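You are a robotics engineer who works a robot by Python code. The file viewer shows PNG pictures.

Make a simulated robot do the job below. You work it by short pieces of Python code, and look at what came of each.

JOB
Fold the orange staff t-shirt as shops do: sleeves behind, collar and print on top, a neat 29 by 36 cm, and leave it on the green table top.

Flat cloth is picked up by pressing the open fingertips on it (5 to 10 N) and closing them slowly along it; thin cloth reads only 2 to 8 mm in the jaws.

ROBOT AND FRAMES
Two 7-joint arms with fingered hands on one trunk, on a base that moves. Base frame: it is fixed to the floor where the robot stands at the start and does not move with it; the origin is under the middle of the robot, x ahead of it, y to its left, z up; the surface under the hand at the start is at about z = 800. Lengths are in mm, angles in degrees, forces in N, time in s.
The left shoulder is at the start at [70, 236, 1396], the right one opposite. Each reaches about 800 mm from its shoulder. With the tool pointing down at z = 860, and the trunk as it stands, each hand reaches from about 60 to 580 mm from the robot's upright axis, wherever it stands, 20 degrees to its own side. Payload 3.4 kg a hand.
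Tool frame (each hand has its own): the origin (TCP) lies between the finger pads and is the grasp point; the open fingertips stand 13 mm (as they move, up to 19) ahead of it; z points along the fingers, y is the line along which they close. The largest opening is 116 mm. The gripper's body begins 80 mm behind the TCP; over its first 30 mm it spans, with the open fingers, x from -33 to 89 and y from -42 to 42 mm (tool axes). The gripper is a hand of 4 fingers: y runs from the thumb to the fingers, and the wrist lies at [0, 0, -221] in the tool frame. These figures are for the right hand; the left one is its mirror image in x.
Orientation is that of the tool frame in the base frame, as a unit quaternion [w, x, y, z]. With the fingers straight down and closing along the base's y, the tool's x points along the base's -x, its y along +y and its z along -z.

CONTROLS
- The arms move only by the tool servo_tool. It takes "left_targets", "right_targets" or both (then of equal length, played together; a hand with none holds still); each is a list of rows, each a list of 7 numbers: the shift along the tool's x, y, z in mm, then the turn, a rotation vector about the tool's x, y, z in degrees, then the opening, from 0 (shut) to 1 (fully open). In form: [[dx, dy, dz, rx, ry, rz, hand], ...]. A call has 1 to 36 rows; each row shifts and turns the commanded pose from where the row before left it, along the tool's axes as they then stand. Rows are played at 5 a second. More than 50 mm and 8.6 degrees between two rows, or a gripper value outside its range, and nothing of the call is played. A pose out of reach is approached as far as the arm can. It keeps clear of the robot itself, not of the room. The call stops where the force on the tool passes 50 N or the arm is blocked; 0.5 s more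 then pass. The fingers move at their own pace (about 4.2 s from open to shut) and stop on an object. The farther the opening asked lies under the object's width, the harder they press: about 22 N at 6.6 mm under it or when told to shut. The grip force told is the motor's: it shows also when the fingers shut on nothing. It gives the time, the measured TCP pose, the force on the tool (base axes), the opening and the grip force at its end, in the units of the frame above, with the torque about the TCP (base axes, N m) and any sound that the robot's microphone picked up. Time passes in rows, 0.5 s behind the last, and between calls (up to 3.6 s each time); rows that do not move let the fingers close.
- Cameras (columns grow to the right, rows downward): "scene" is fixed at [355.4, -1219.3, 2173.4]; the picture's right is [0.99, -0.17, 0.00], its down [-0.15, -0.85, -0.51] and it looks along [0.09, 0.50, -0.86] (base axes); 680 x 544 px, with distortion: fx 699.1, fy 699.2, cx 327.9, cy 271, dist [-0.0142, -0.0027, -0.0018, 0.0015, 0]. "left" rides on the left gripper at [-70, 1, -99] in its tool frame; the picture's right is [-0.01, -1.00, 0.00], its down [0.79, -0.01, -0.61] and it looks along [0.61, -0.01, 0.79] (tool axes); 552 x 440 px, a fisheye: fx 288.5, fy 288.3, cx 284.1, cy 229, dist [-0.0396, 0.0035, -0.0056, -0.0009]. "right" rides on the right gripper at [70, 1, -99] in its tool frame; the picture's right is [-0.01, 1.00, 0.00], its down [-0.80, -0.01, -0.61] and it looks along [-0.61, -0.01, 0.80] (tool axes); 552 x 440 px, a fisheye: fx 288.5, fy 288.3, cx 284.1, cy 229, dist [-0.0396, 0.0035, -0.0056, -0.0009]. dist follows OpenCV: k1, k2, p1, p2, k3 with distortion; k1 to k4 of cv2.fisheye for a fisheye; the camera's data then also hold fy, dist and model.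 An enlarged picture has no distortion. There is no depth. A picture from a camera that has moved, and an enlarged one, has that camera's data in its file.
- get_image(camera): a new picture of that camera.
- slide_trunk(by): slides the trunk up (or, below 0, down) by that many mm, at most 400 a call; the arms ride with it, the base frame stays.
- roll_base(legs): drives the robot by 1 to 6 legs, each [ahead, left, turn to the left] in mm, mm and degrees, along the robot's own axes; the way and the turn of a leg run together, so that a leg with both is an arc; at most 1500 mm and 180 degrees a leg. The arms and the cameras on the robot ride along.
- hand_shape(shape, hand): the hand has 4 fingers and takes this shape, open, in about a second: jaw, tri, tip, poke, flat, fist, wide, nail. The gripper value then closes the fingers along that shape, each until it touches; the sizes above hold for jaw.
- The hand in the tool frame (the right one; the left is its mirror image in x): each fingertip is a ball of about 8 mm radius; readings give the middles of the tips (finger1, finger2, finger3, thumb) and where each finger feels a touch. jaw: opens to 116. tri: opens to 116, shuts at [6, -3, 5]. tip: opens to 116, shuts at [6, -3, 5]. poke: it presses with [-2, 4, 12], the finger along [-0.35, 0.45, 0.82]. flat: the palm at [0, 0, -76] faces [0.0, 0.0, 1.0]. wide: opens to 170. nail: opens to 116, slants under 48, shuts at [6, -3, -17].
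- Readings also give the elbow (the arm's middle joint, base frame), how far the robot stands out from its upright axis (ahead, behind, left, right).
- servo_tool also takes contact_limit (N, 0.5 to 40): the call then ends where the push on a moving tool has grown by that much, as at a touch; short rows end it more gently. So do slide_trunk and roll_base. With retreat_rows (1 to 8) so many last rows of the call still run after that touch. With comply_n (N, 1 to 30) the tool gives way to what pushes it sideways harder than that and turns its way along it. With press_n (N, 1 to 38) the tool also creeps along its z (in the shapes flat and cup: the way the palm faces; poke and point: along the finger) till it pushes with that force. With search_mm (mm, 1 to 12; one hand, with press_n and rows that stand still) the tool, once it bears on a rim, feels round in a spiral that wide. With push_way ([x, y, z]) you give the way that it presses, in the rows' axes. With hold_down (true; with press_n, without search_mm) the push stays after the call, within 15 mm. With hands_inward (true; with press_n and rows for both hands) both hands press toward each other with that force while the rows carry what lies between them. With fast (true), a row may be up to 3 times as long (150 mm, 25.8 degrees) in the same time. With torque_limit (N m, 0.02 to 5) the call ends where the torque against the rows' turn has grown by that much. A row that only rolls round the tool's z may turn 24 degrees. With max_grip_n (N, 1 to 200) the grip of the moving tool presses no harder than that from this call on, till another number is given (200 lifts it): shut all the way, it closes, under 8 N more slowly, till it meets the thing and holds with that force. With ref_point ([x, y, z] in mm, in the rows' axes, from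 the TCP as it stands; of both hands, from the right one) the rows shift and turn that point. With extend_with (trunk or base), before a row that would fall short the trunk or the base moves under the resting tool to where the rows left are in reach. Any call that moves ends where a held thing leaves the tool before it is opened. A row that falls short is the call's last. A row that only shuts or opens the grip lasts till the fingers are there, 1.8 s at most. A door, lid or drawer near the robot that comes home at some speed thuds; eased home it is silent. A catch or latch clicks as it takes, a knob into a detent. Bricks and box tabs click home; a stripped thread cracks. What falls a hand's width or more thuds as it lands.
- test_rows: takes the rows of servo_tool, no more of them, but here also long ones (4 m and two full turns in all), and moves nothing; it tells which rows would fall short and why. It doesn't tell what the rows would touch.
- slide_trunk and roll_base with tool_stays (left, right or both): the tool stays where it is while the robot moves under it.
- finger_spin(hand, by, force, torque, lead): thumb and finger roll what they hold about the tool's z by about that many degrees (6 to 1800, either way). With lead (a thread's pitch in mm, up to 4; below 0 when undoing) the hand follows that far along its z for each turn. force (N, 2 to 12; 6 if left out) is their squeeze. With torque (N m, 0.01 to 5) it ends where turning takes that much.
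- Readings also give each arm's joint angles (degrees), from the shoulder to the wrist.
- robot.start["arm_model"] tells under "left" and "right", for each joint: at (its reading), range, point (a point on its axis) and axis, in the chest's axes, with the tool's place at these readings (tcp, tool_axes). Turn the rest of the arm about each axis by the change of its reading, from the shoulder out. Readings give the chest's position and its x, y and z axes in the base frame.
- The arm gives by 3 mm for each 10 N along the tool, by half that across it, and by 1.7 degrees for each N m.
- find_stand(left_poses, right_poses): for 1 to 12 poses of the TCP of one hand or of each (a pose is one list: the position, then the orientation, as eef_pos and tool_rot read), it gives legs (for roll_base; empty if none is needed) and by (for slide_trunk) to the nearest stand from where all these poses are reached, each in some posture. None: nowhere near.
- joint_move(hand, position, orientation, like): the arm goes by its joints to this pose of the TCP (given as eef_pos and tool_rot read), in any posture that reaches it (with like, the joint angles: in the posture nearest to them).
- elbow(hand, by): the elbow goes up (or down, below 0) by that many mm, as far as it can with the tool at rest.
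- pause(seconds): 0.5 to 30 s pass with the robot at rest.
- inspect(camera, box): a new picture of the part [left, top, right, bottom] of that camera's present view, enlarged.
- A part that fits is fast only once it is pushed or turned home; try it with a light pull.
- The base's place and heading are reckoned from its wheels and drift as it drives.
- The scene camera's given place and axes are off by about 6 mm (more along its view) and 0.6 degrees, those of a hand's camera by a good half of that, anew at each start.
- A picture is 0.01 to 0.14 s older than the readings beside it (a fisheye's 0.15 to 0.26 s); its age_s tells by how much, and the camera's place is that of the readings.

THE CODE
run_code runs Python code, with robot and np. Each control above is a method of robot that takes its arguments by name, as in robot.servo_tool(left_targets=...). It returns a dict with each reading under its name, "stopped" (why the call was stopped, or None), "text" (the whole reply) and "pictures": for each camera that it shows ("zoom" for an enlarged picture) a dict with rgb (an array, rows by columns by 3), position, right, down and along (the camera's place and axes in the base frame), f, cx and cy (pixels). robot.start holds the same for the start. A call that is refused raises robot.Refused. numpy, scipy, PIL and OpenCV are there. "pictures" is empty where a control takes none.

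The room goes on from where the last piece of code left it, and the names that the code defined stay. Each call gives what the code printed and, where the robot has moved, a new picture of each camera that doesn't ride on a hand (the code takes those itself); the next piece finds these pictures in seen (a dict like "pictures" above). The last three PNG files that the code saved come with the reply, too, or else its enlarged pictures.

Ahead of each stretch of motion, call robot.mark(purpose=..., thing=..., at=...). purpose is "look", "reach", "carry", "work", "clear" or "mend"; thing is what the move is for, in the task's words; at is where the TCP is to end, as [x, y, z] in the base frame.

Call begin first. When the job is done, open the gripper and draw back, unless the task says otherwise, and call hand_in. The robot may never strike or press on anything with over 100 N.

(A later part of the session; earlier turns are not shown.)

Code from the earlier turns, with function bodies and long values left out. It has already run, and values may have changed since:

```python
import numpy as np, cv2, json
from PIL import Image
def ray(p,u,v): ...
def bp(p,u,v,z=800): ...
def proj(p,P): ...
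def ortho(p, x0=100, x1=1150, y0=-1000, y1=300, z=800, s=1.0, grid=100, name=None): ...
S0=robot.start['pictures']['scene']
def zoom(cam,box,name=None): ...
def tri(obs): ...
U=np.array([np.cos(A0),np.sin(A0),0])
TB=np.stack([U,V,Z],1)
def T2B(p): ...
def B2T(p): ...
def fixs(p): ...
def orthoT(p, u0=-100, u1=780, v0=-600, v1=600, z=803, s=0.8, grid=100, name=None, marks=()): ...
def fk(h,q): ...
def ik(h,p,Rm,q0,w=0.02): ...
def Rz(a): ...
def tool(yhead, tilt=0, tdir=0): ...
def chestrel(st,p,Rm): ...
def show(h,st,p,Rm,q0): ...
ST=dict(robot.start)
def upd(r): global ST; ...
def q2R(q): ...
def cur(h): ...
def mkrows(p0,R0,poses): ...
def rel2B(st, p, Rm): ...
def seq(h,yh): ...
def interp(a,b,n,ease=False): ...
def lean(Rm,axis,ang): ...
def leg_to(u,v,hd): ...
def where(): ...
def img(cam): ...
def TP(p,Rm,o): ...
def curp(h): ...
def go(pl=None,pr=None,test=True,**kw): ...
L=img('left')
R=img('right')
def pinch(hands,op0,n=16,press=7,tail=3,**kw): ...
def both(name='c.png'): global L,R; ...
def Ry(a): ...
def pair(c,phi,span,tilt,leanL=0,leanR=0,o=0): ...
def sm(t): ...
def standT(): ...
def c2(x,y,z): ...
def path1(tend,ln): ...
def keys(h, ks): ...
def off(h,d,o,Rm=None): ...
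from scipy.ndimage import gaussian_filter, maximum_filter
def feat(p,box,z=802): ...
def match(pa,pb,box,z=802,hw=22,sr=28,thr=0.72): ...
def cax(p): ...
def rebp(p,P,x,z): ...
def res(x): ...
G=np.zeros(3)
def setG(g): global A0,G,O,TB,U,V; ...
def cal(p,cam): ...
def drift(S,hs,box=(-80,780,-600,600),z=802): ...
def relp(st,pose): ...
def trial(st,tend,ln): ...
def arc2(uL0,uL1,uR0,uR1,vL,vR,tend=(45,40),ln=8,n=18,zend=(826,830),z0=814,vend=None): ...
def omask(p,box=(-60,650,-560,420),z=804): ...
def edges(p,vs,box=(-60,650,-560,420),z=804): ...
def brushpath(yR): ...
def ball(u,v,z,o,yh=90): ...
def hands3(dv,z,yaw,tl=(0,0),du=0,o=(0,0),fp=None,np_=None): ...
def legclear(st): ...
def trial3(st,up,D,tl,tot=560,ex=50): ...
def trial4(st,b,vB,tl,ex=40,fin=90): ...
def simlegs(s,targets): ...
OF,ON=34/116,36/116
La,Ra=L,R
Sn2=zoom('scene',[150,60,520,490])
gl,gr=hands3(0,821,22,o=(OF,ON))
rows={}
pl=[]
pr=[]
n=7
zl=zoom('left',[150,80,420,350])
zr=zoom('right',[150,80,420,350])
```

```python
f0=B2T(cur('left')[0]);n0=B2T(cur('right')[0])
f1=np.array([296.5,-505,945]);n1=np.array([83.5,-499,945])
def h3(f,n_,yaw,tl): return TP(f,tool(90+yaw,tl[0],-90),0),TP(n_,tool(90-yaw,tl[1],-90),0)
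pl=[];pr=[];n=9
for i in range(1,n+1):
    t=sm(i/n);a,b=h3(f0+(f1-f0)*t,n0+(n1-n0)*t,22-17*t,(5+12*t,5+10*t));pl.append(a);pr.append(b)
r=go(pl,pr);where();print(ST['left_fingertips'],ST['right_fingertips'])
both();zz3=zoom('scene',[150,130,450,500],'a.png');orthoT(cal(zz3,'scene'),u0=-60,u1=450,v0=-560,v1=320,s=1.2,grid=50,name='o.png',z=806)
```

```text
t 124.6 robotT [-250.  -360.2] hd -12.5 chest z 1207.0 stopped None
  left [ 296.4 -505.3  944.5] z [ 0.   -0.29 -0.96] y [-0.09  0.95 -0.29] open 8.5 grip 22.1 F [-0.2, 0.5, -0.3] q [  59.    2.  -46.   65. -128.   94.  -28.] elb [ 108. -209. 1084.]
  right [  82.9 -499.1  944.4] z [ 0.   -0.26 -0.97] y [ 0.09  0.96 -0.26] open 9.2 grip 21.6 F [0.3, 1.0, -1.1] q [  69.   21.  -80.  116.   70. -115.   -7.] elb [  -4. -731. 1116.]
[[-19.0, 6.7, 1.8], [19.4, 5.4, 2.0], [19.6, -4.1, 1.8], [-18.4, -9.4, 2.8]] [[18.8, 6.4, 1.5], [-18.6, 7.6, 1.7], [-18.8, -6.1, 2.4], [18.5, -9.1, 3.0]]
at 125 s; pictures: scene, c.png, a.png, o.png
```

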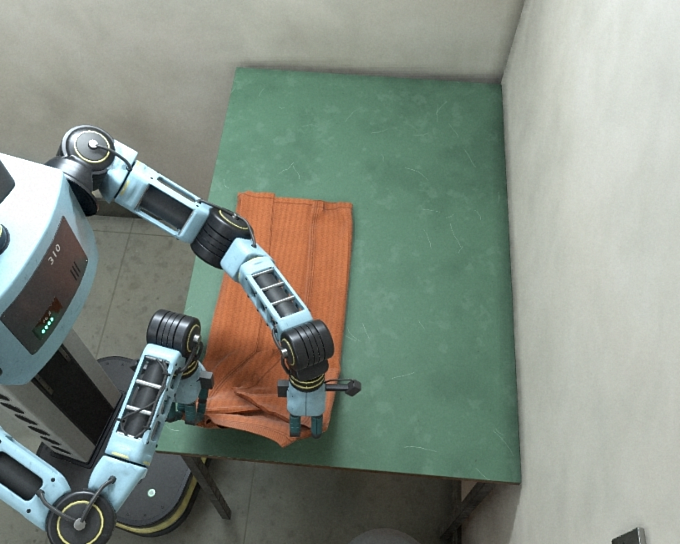

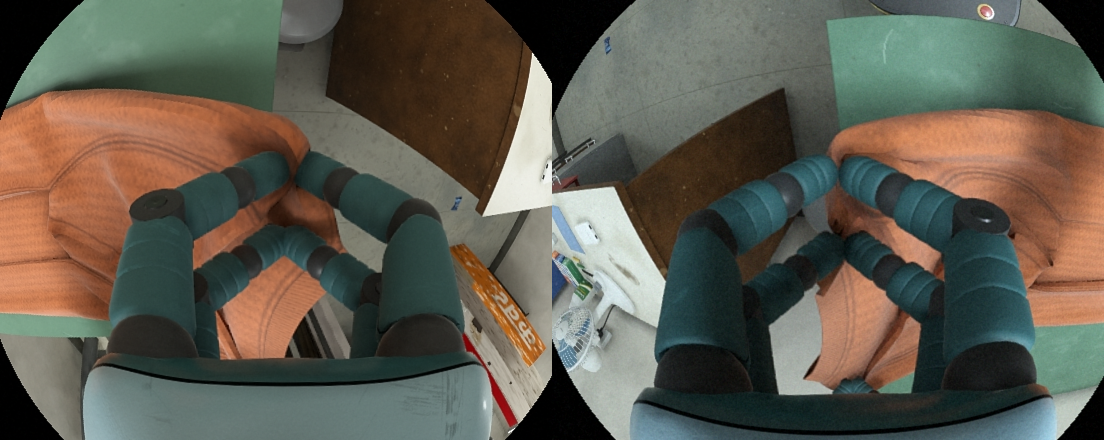

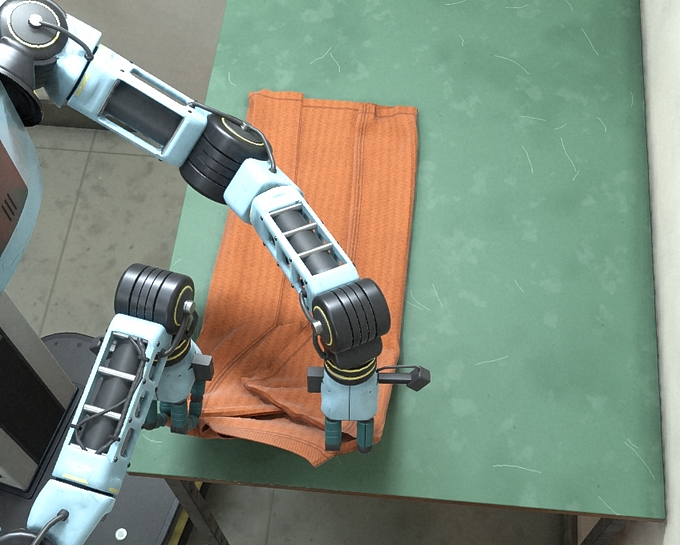

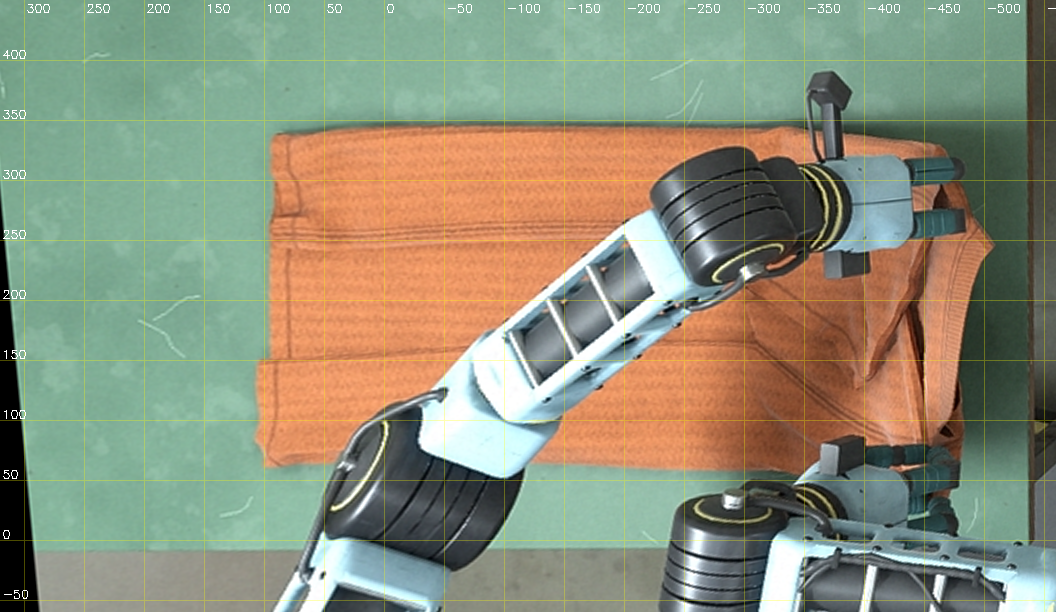

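```python
s=standT()
legs,_=simlegs(s,[(s[0]+6,s[1]+270,s[2])])
r=upd(robot.roll_base(legs=legs));where()
both();zz3=zoom('scene',[150,130,450,500],'a.png');orthoT(cal(zz3,'scene'),u0=-60,u1=450,v0=-560,v1=320,s=1.2,grid=50,name='o.png',z=806)
```

```text
t 126.6 robotT [-243.2  -89.5] hd -12.5 chest z 1207.0 stopped None
  left [ 301.8 -236.8  944.2] z [ 0.   -0.29 -0.96] y [-0.08  0.95 -0.29] open 8.5 grip 21.8 F [-0.1, -0.2, 0.3] q [  59.    2.  -46.   65. -128.   94.  -28.] elb [ 114.   62. 1084.]
  right [  88.5 -230.   944.5] z [-0.   -0.26 -0.97] y [ 0.09  0.96 -0.26] open 9.2 grip 21.6 F [-0.6, 0.7, -0.4] q [  69.   21.  -80.  116.   70. -115.   -7.] elb [ 1.000e+00 -4.590e+02  1.116e+03]
at 127 s; pictures: scene, c.png, a.png, o.png
```

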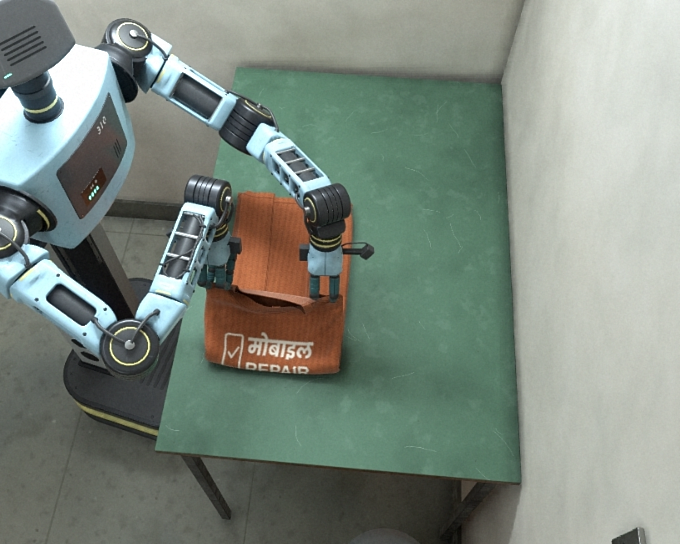

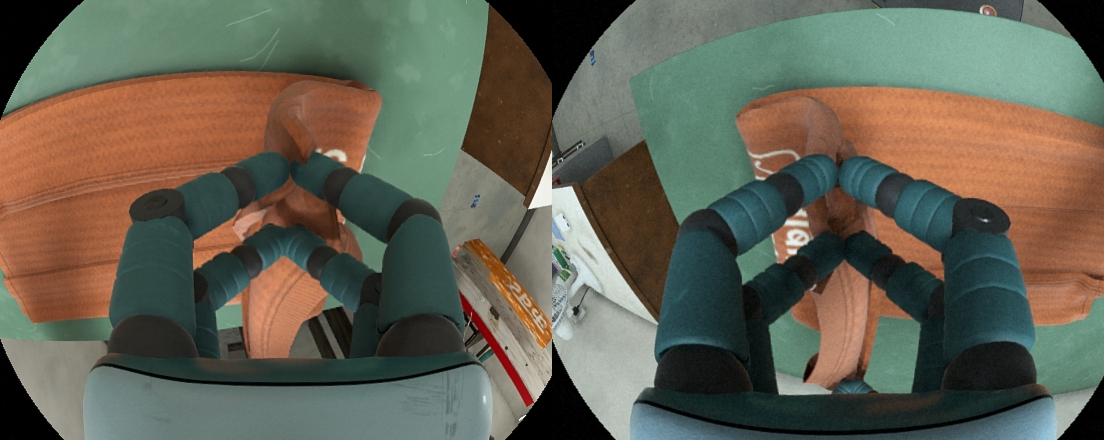

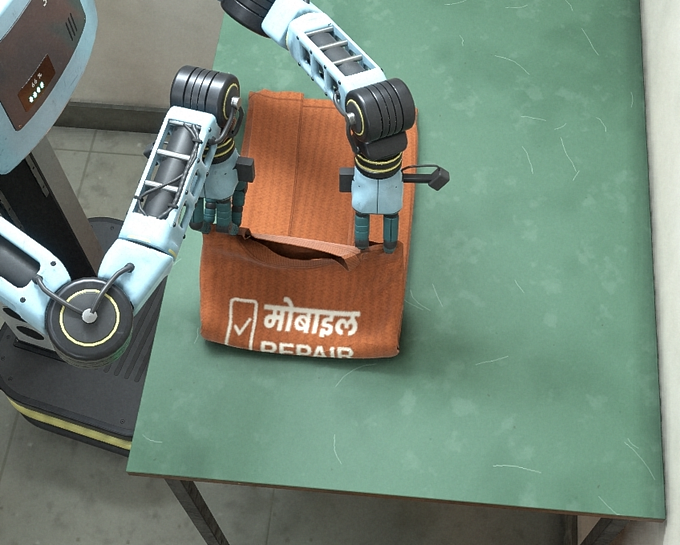

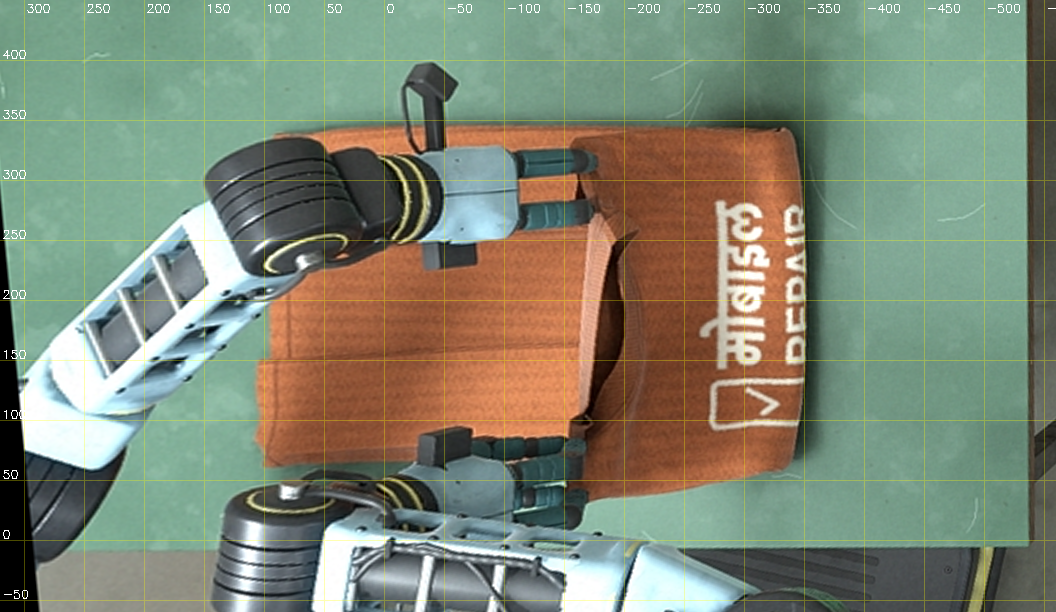

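```python
s=standT()
legs,_=simlegs(s,[(s[0]+5,s[1]+222,s[2])])
r=upd(robot.roll_base(legs=legs));where()
both();zz3=zoom('scene',[170,130,420,400],'a.png');orthoT(cal(zz3,'scene'),u0=-60,u1=450,v0=-460,v1=320,s=1.2,grid=50,name='o.png',z=806)
Sn=zoom('scene',[150,60,520,490]);d=drift(Sn,[(L,'left'),(R,'right')],z=801)
```

```text
t 129.4 robotT [-241.   134.5] hd -12.8 chest z 1207.0 stopped None
  left [307.4 -11.4 944.5] z [ 0.   -0.29 -0.96] y [-0.09  0.95 -0.29] open 8.5 grip 22.5 F [0.0, 0.0, 0.1] q [  59.    2.  -46.   65. -128.   94.  -28.] elb [ 119.  285. 1084.]
  right [ 93.9  -5.  945. ] z [ 0.   -0.26 -0.97] y [ 0.09  0.96 -0.26] open 9.2 grip 22.3 F [0.0, -0.4, -0.8] q [  69.   21.  -80.  116.   70. -115.   -7.] elb [   7. -238. 1116.]
drift [ 2.73 -0.95 -0.7 ] n 6 res [1.1 2.8]
at 130 s; pictures: scene, c.png, a.png, o.png
```

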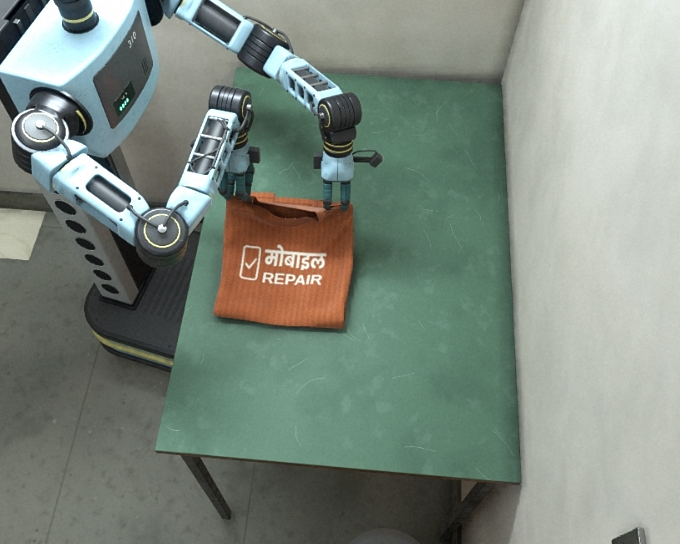

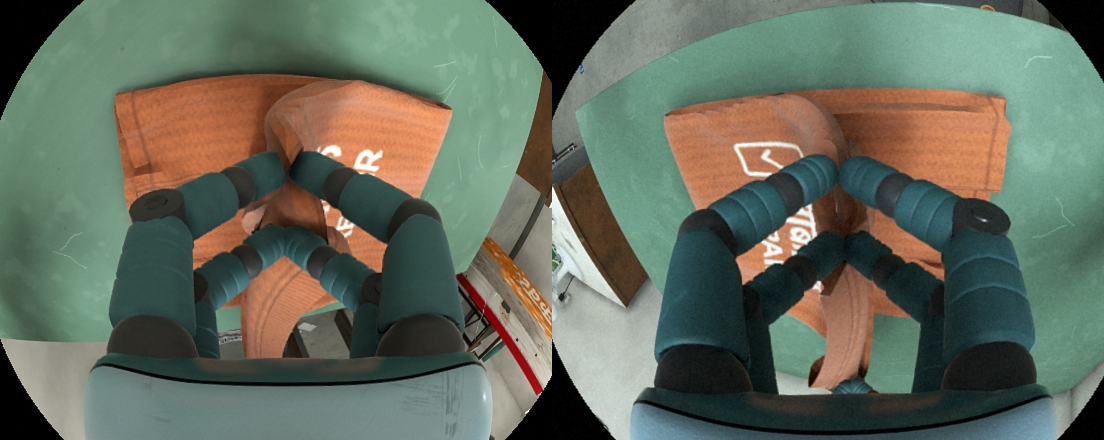

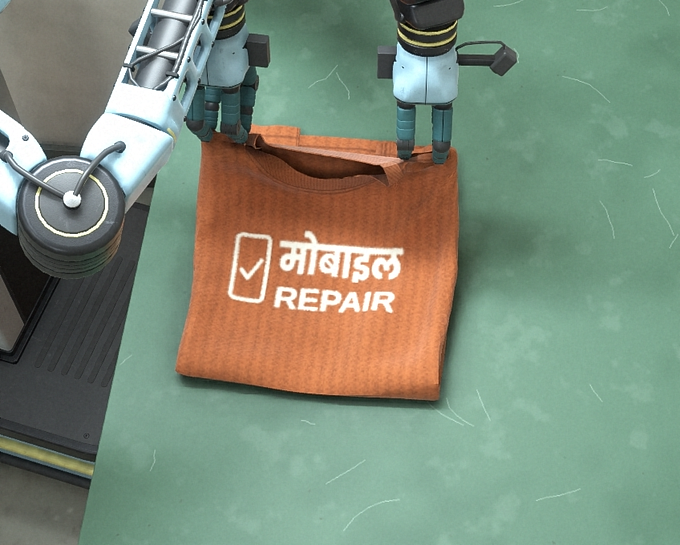

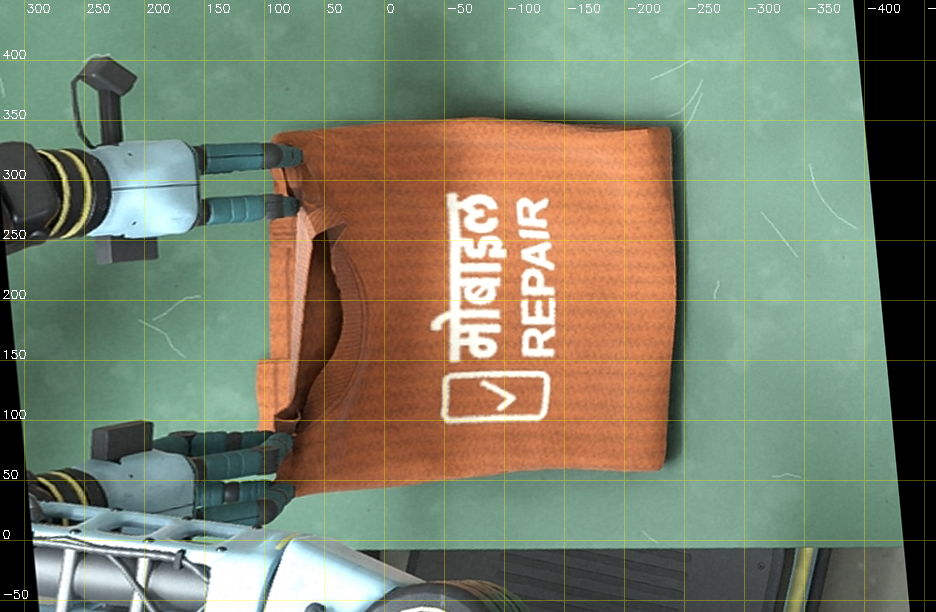

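```python
orthoT(cal(L,'left'),u0=200,u1=400,v0=-300,v1=160,s=2,grid=20,name='a.png',z=808);orthoT(cal(R,'right'),u0=0,u1=200,v0=-300,v1=160,s=2,grid=20,name='b.png',z=808)
zoom('scene',[215,170,365,250],'c.png')
print(proj(cal(S0,'scene'),[cur('left')[0],cur('right')[0]]))
```

```text
[[336.16917109 203.62920491]
 [238.21015121 193.68304248]]
at 130 s; pictures: a.png, b.png, c.png
```

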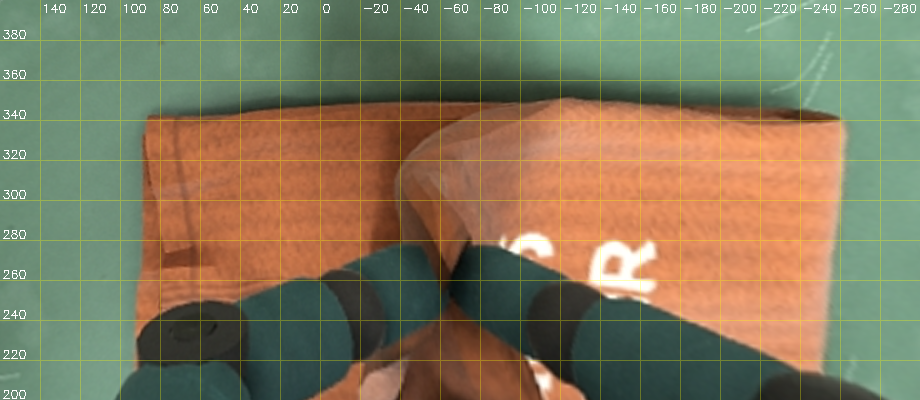

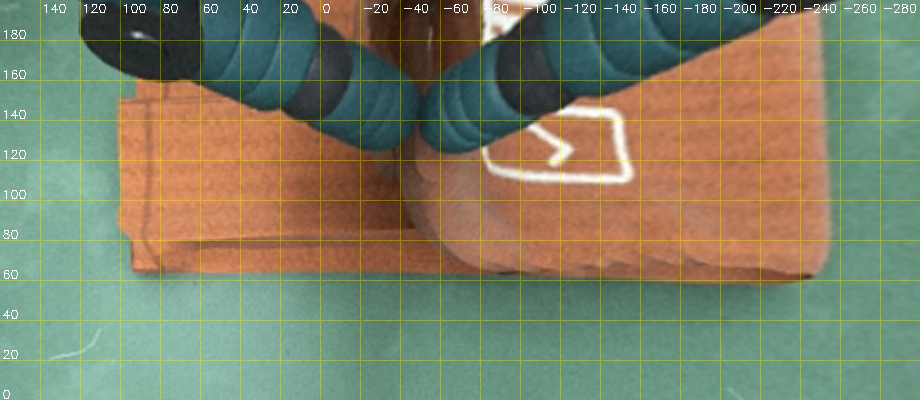

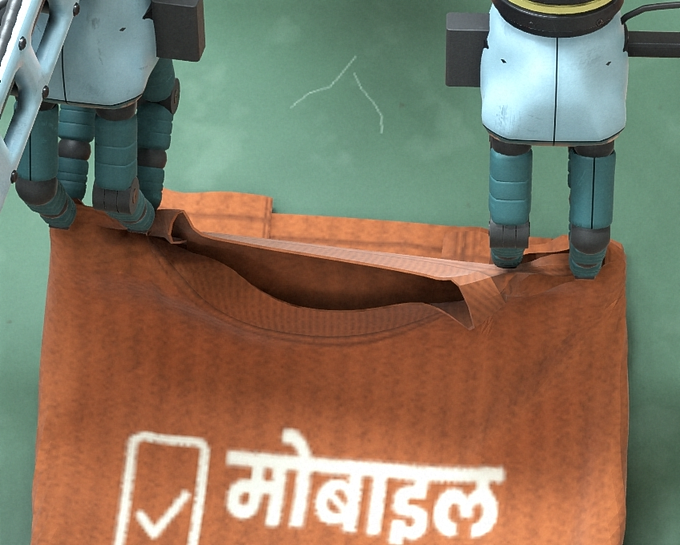

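```python
f0=B2T(cur('left')[0]);n0=B2T(cur('right')[0])
f1=np.array([309,78,845.]);n1=np.array([93.5,82,845.])
def desc(tl,yaw1,n=16):
    pl=[];pr=[]
    for i in range(1,n+1):
        t=sm(i/n);tv=1-(1-t)**1.9;tz=t**1.6;w=np.array([t,tv,tz])
        a,b=h3(f0+(f1-f0)*w,n0+(n1-n0)*w,5+(yaw1-5)*t,(17+(tl[0]-17)*t,15+(tl[1]-15)*t));pl.append(a);pr.append(b)
    return pl,pr
for tl in ((55,50),(55,45),(50,40),(45,35),(40,30)):
    pl,pr=desc(tl,-15)
    ex=lambda p:[(p[-1][0]+TB@np.array([0,20,8]),p[-1][1],.25),(p[-1][0]+TB@np.array([0,45,12]),p[-1][1],.25)]
    t=robot.test_rows(left_targets=mkrows(*cur('left'),pl+ex(pl)),right_targets=mkrows(*cur('right'),pr+ex(pr)))['text']
    print(tl,' | '.join(x[:160] for x in t.split('\n') if 'fingertips' not in x))
    q=ik('left',*chestrel(standT(),B2T(ex(pl)[-1][0]),TB.T@pl[-1][1]),np.array(ST['left_joint angles']))[0];pts=fk('left',q)[2];s=standT()
    print('  left elbow/wrist',(Rz(s[2])@pts[3]+[s[0],s[1],s[3]]).round(),(Rz(s[2])@pts[5]+[s[0],s[1],s[3]]).round())
```

```text
(55, 50) right hand would fall short: row 13, 14, 15, 17, 18 (row 13: the arm would meet the robot's body; short by 8.0 mm and 2.0 degrees; no clear posture reaches the 
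  left elbow/wrist [ 23. 409. 981.] [309. 304. 984.]
(55, 45) right hand would fall short: row 17, 18 (row 17: the arm would meet the robot's body; short by 22.0 mm and 0.0 degrees; no clear posture reaches the last pose f
  left elbow/wrist [ 23. 409. 981.] [309. 304. 984.]
(50, 40) right hand would fall short: row 17, 18 (row 17: the arm would meet the robot's body; short by 11.0 mm and 0.0 degrees; no clear posture reaches the last pose f
  left elbow/wrist [ 30. 416. 987.] [309. 293. 999.]
(45, 35) right hand would fall short: row 18 (row 18: the arm would meet the robot's body; short by 11.0 mm and 0.0 degrees; the last pose is in reach with the trunk mov
  left elbow/wrist [ 39. 420. 995.] [ 309.  280. 1014.]
(40, 30) every row is in reach
  left elbow/wrist [  48.  422. 1003.] [ 309.  265. 1027.]
at 130 s; pictures: scene
```

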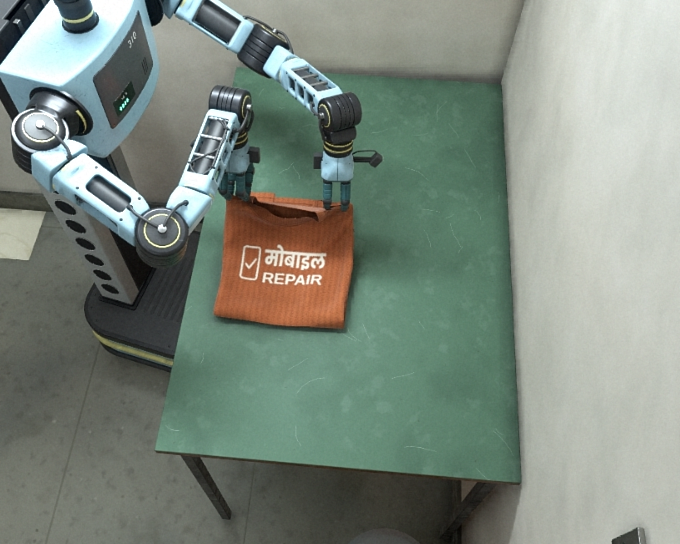

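```python
pl,pr=desc((50,38),-15)
robot.mark(purpose='work',thing='orange t-shirt, shoulders laid on the hem corners',at=[float(x) for x in pr[-1][0]])
r=go(pl,pr);where()
both();zz3=zoom('scene',[190,150,390,350],'a.png');orthoT(cal(zz3,'scene'),u0=0,u1=400,v0=-300,v1=200,s=2,grid=20,name='o.png',z=818)
```

```text
t 134.3 robotT [-241.   134.5] hd -12.8 chest z 1208.0 stopped None
  left [309.5  77.5 845.7] z [-0.   -0.77 -0.64] y [ 0.26  0.62 -0.74] open 8.2 grip 21.8 F [-0.1, -0.1, 0.5] q [  29.   22.  -30.   76. -104.   67.  -79.] elb [ 45. 404. 995.]
  right [ 93.6  81.  845.1] z [ 0.   -0.62 -0.79] y [-0.25  0.76 -0.6 ] open 8.5 grip 21.9 F [-0.8, 0.2, -0.5] q [  79.  -19. -116.   76.   82. -104.  -19.] elb [  41.  -56. 1148.]
at 134 s; pictures: scene, c.png, a.png, o.png
```

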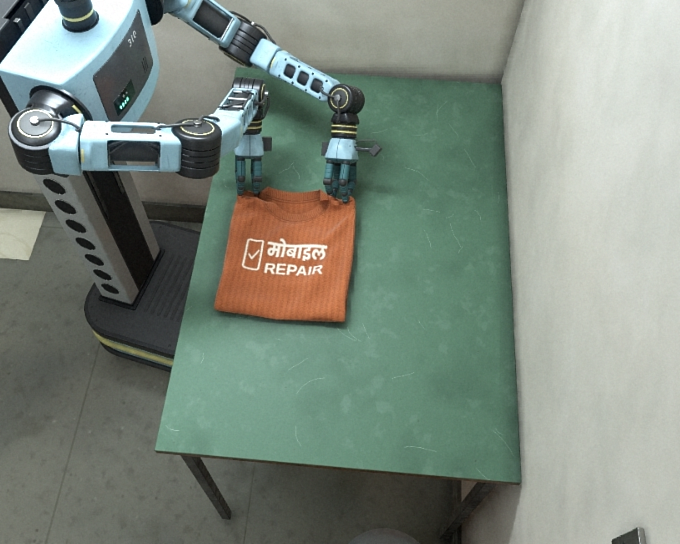

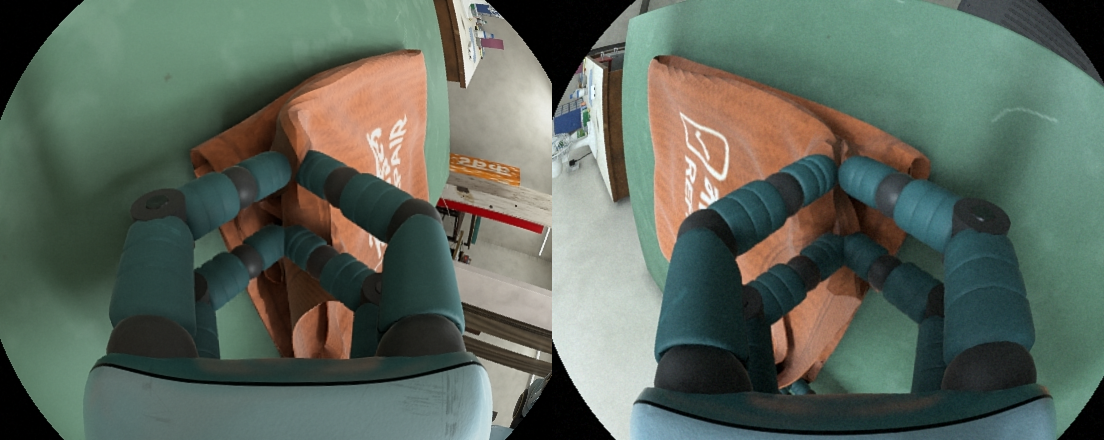

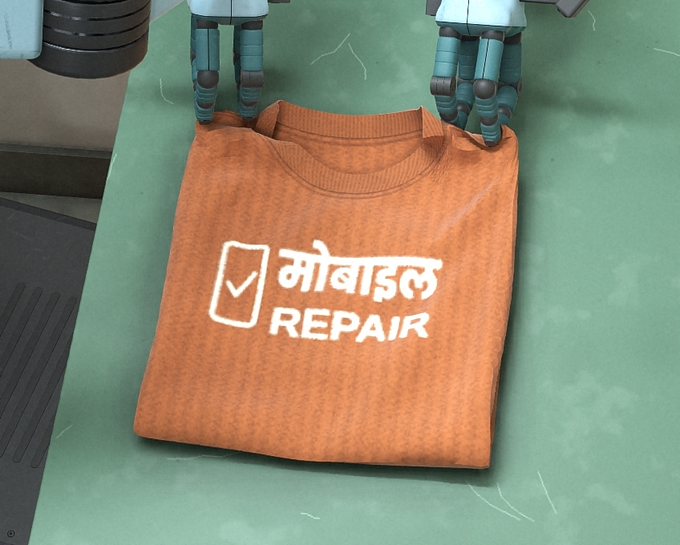

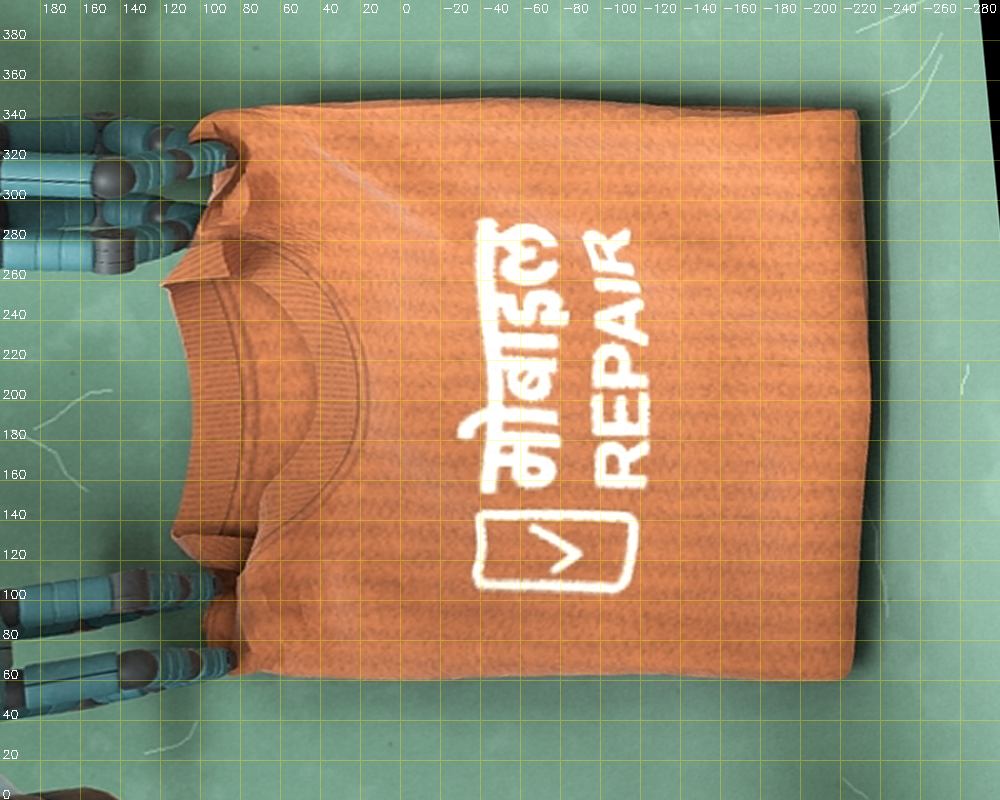

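```python
robot.mark(purpose='clear',thing='orange t-shirt, shoulders',at=[float(x) for x in off('right',(0,42,110),28)[0]])
pp={}
for h,R2,R3 in (('left',tool(75,45,-90),tool(80,25,-90)),('right',tool(105,26,-90),tool(100,12,-90))):
    p0,R0=cur(h);a0=off(h,(0,5,0),0);a=off(h,(0,9,7),26);b=off(h,(0,44,14),28,R2);c=off(h,(0,48,110),28,R3)
    pp[h]=interp((p0,R0,0),a0,2)+interp((a0[0],a0[1],0.06),a,5)+interp(a,b,5)+interp(b,c,5,True)
r=go(pp['left'],pp['right']);where()
both();zz3=zoom('scene',[190,150,390,350],'a.png');orthoT(cal(zz3,'scene'),u0=0,u1=400,v0=-300,v1=200,s=2,grid=20,name='o.png',z=815)
```

```text
t 138.2 robotT [-241.   134.5] hd -12.8 chest z 1206.7 stopped None
  left [309.1 126.7 955.3] z [ 0.   -0.42 -0.91] y [ 0.17  0.89 -0.42] open 26.9 grip 0.1 F [-0.2, -0.8, 0.2] q [  46.   28.  -36.   91. -114.   94.  -48.] elb [  98.  418. 1052.]
  right [ 93.5 129.5 955.4] z [ 0.   -0.21 -0.98] y [-0.18  0.96 -0.21] open 28.6 grip 0.3 F [0.2, 0.7, -0.8] q [ 89.  -4. -95.  97.  88. -98. -12.] elb [  53. -126. 1198.]
at 138 s; pictures: scene, c.png, a.png, o.png
```

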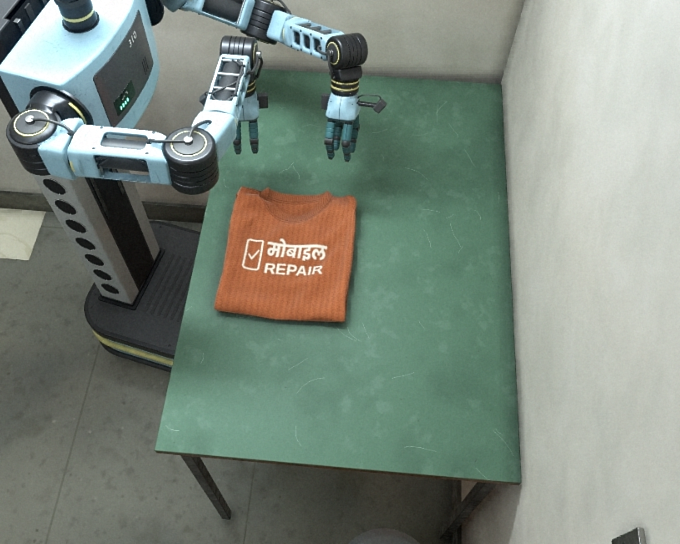

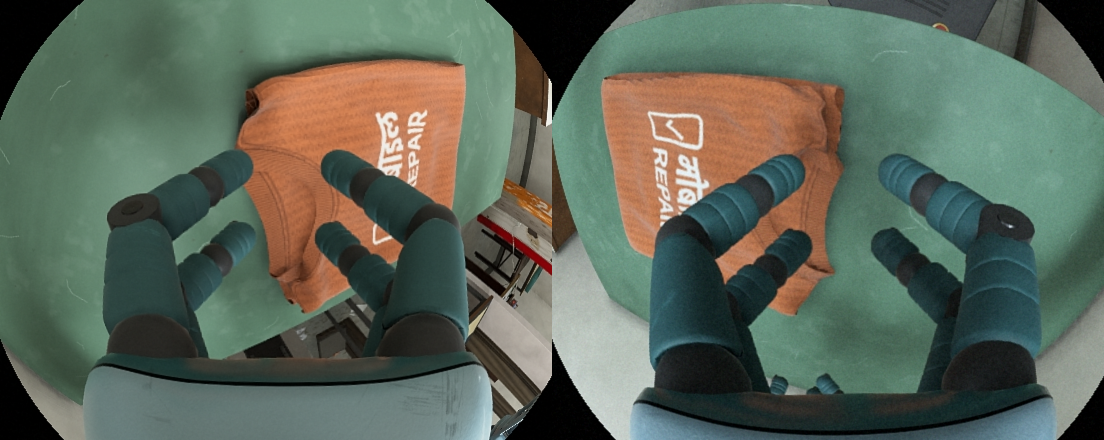

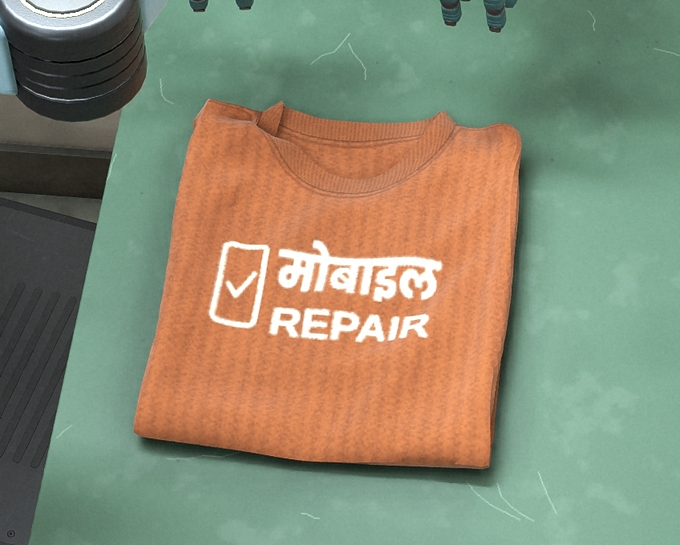

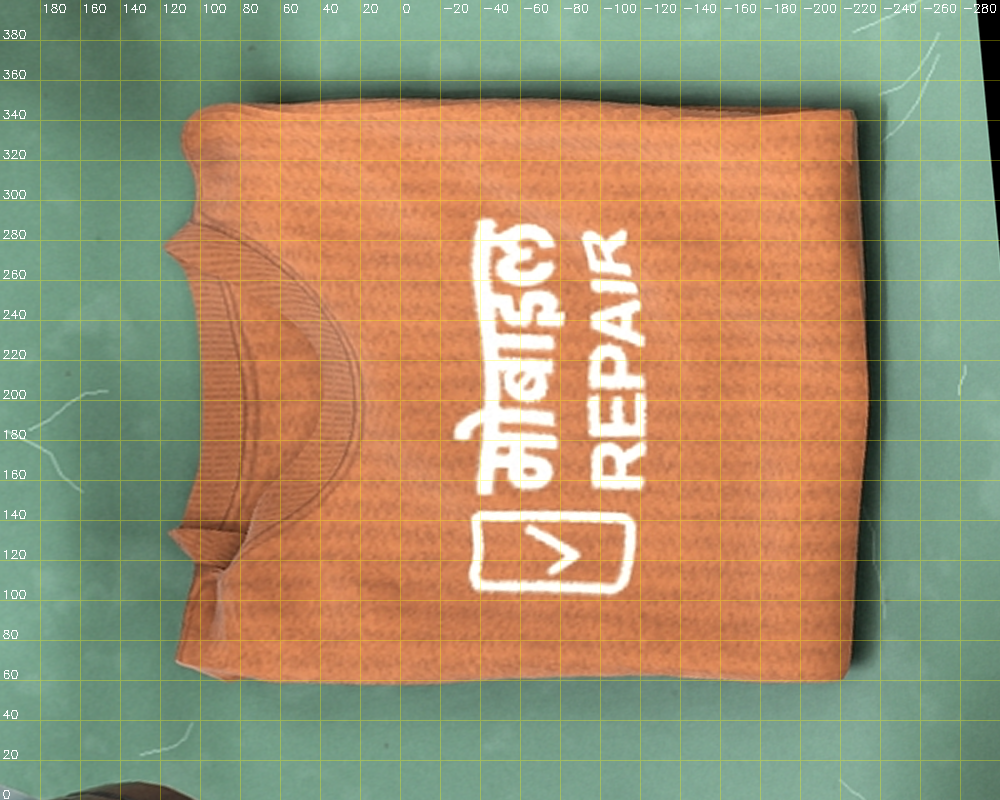

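```python
Sn=zoom('scene',[150,60,520,490]);d=drift(Sn,[(L,'left'),(R,'right')],z=800)
za=zoom('scene',[225,170,305,234],'a.png');zb=zoom('right',[190,60,330,220],'b.png');zc_=zoom('left',[215,45,480,320],'c.png')
for z in (808,815,822):
    m=omask(cal(zz3,'scene'),(0,400,-300,200),z).astype(np.uint8)
    m=cv2.morphologyEx(m,cv2.MORPH_OPEN,np.ones((3,3)));c=max(cv2.findContours(m,cv2.RETR_EXTERNAL,cv2.CHAIN_APPROX_NONE)[0],key=cv2.contourArea)
    rc=cv2.minAreaRect(c);print(z,np.round(rc[1]),round(rc[2],1),round(cv2.contourArea(c)/rc[1][0]/rc[1][1],3))
```

```text
drift [ 2.05 -0.68 -0.36] n 2 res [0.4 0.7]
808 [294. 353.] 89.7 0.937
815 [292. 351.] 89.7 0.938
822 [291. 348.] 89.7 0.94
at 138 s; pictures: a.png, b.png, c.png
```

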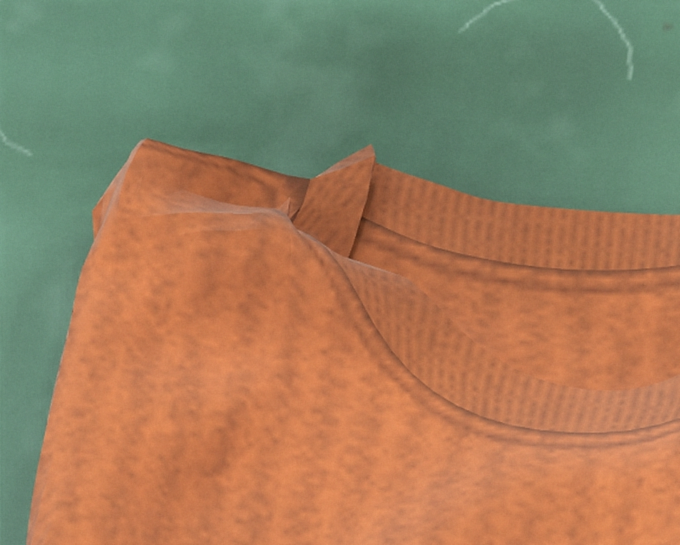

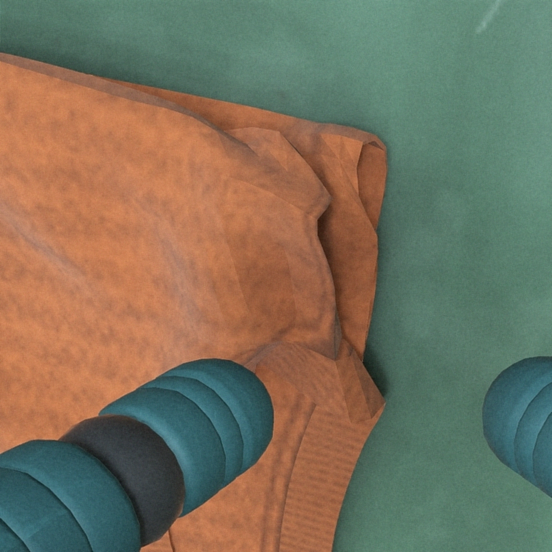

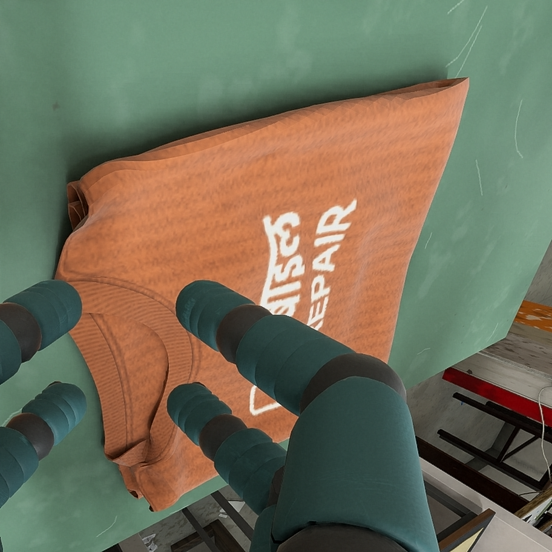

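```python
setG(G+np.array([2.3,-0.8,-0.4]))
cza,czb,czc,cz3=cal(za,'scene'),cal(zb,'right'),cal(zc_,'left'),cal(zz3,'scene');cL,cR=cal(L,'left'),cal(R,'right')
def T(n,*obs):
    X,e=tri(list(obs));print(n,B2T(X).round(),e)
T('near tip',(cza,372,145),(czb,385,403),(czc,105,455))
T('near sh corner',(cza,143,140),(czb,330,200))
T('neck base pucker',(cza,290,202),(czb,336,358))
T('far fold corner',(cz3,490,466),(czc,469,78))
T('near fold corner',(cz3,134,431),(cR,603-552,80))
T('far tip',(cz3,442,111),(cR,835-552,273))
T('print bar end',(cz3,441,262),(czc,265,217))
T('R foot',(cz3,428,335),(czc,356,201))
# height map by sweeping planes between the scene and both hand cameras
box=(40,370,-250,130);zs_=np.arange(804,870,3);best=[]
for hc in (cL,cR):
    sc=[]
    for z in zs_:
        A,va=feat(cz3,box,z);B,vb=feat(hc,box,z);A=A.mean(2);B=B.mean(2);g=lambda x:gaussian_filter(x,9)
        sc.append(g(A*B)/np.sqrt(g(A*A)*g(B*B)+1e-12))
    best.append(np.array(sc))
sc=np.maximum(*best);H=zs_[sc.argmax(0)];Cf=sc.max(0)
for u in range(340,50,-30): print(u,' '.join(('%3d'%(H[370-u,130-v]-800) if Cf[370-u,130-v]>0.7 else '  .') for v in range(100,-240,-25)))
```

```text
near tip [134. 113. 816.] [2.4, 2.2, 0.9]
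near sh corner [ 74.  92. 840.] [2.1, 2.1]
neck base pucker [117.  93. 819.] [2.9, 2.9]
far fold corner [ 344. -227.  820.] [2.2, 2.2]
near fold corner [  62. -223.  820.] [0.1, 0.1]
far tip [275. 126. 804.] [0.3, 0.3]
print bar end [290. -43. 821.] [0.3, 0.3]
R foot [ 285. -119.  830.] [1.7, 1.7]
340   .   .  31  34  37  37  31  46  13   7   4   4   .   .
310   .   .   .   .  22   .  19   .  28  28  25  28   .   .
280   .  16  19  64   .   .   .  19   .  28  28   .   .   .
250   .   .   .   .   .   .   .   .  16   .   .   .   .   .
220   .   .   .   .   .   .   .  22   .  16   .   .   .   .
190   .   7   .   .   .   .   .   .   .   .   .   .   .   .
160   .   .   .   .   .   .   .   .   .   .   .   .   .   .
130   .   .   .   .   .  19  19   .   .   .   .   .   .   .
100   .   .   .   .   .  19  19  19  22   .   .   .   .   .
70   .   .   .  28  25  25  25  28   .   .   .   .   .   .
at 138 s; pictures: none, as the robot has not moved
```

```python
gl=TP((290,190,1060),tool(85,15,-90),1.0);gr=TP((90,20,1060),tool(95,5,-90),1.0)
pl=interp(curp('left'),gl,16,True);pr=interp(curp('right'),gr,16,True)
s=standT();q=ik('left',*chestrel(s,B2T(gl[0]),TB.T@gl[1]),np.array(ST['left_joint angles']))[0];el=Rz(s[2])@fk('left',q)[2][3]+[s[0],s[1],s[3]];print('left elbow',el.round())
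if el[1]>435:
    gl=TP((300,120,1060),tool(85,10,-90),1.0);gr=TP((90,0,1060),tool(95,5,-90),1.0)
    pl=interp(curp('left'),gl,16,True);pr=interp(curp('right'),gr,16,True)
robot.mark(purpose='clear',thing='folded orange t-shirt',at=[float(x) for x in gr[0]])
r=go(pl,pr);where()
zf=zoom('scene',[190,150,390,350],'a.png')
m=omask(cal(zf,'scene'),(0,400,-300,200),812).astype(np.uint8);m=cv2.morphologyEx(m,cv2.MORPH_OPEN,np.ones((3,3)))
c=max(cv2.findContours(m,cv2.RETR_EXTERNAL,cv2.CHAIN_APPROX_NONE)[0],key=cv2.contourArea);print(np.round(cv2.minAreaRect(c)[1]))
```

```text
left elbow [ 115.  435. 1109.]
t 142.5 robotT [-244.3  133. ] hd -12.4 chest z 1206.5 stopped None
  left [ 300.3  118.6 1059.7] z [-0.   -0.17 -0.98] y [ 0.09  0.98 -0.17] open 115.9 grip 0.1 F [0.3, 0.4, 0.1] q [  77.   27.  -58.   84. -101.  105.  -31.] elb [ 144.  393. 1163.]
  right [  89.7   -1.6 1059. ] z [-0.   -0.08 -1.  ] y [-0.09  0.99 -0.08] open 115.6 grip 0.0 F [-0.6, 0.2, -0.2] q [  96.   29.  -82.  119.   99. -102.  -16.] elb [ 1.000e+00 -2.720e+02  1.237e+03]
[293. 352.]
at 143 s; pictures: scene, a.png
```

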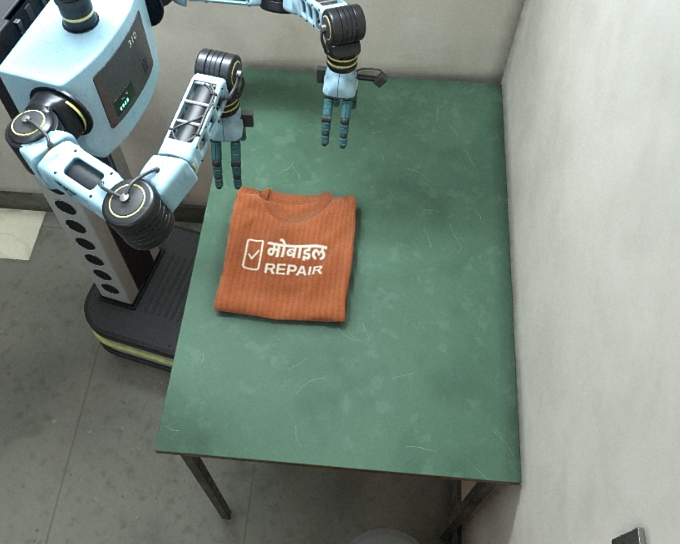

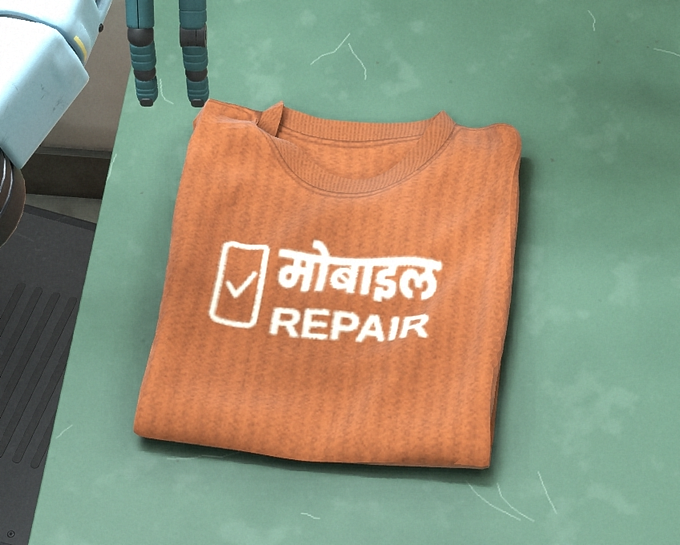

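Request:
hand_in()

```text
Handed in.
```

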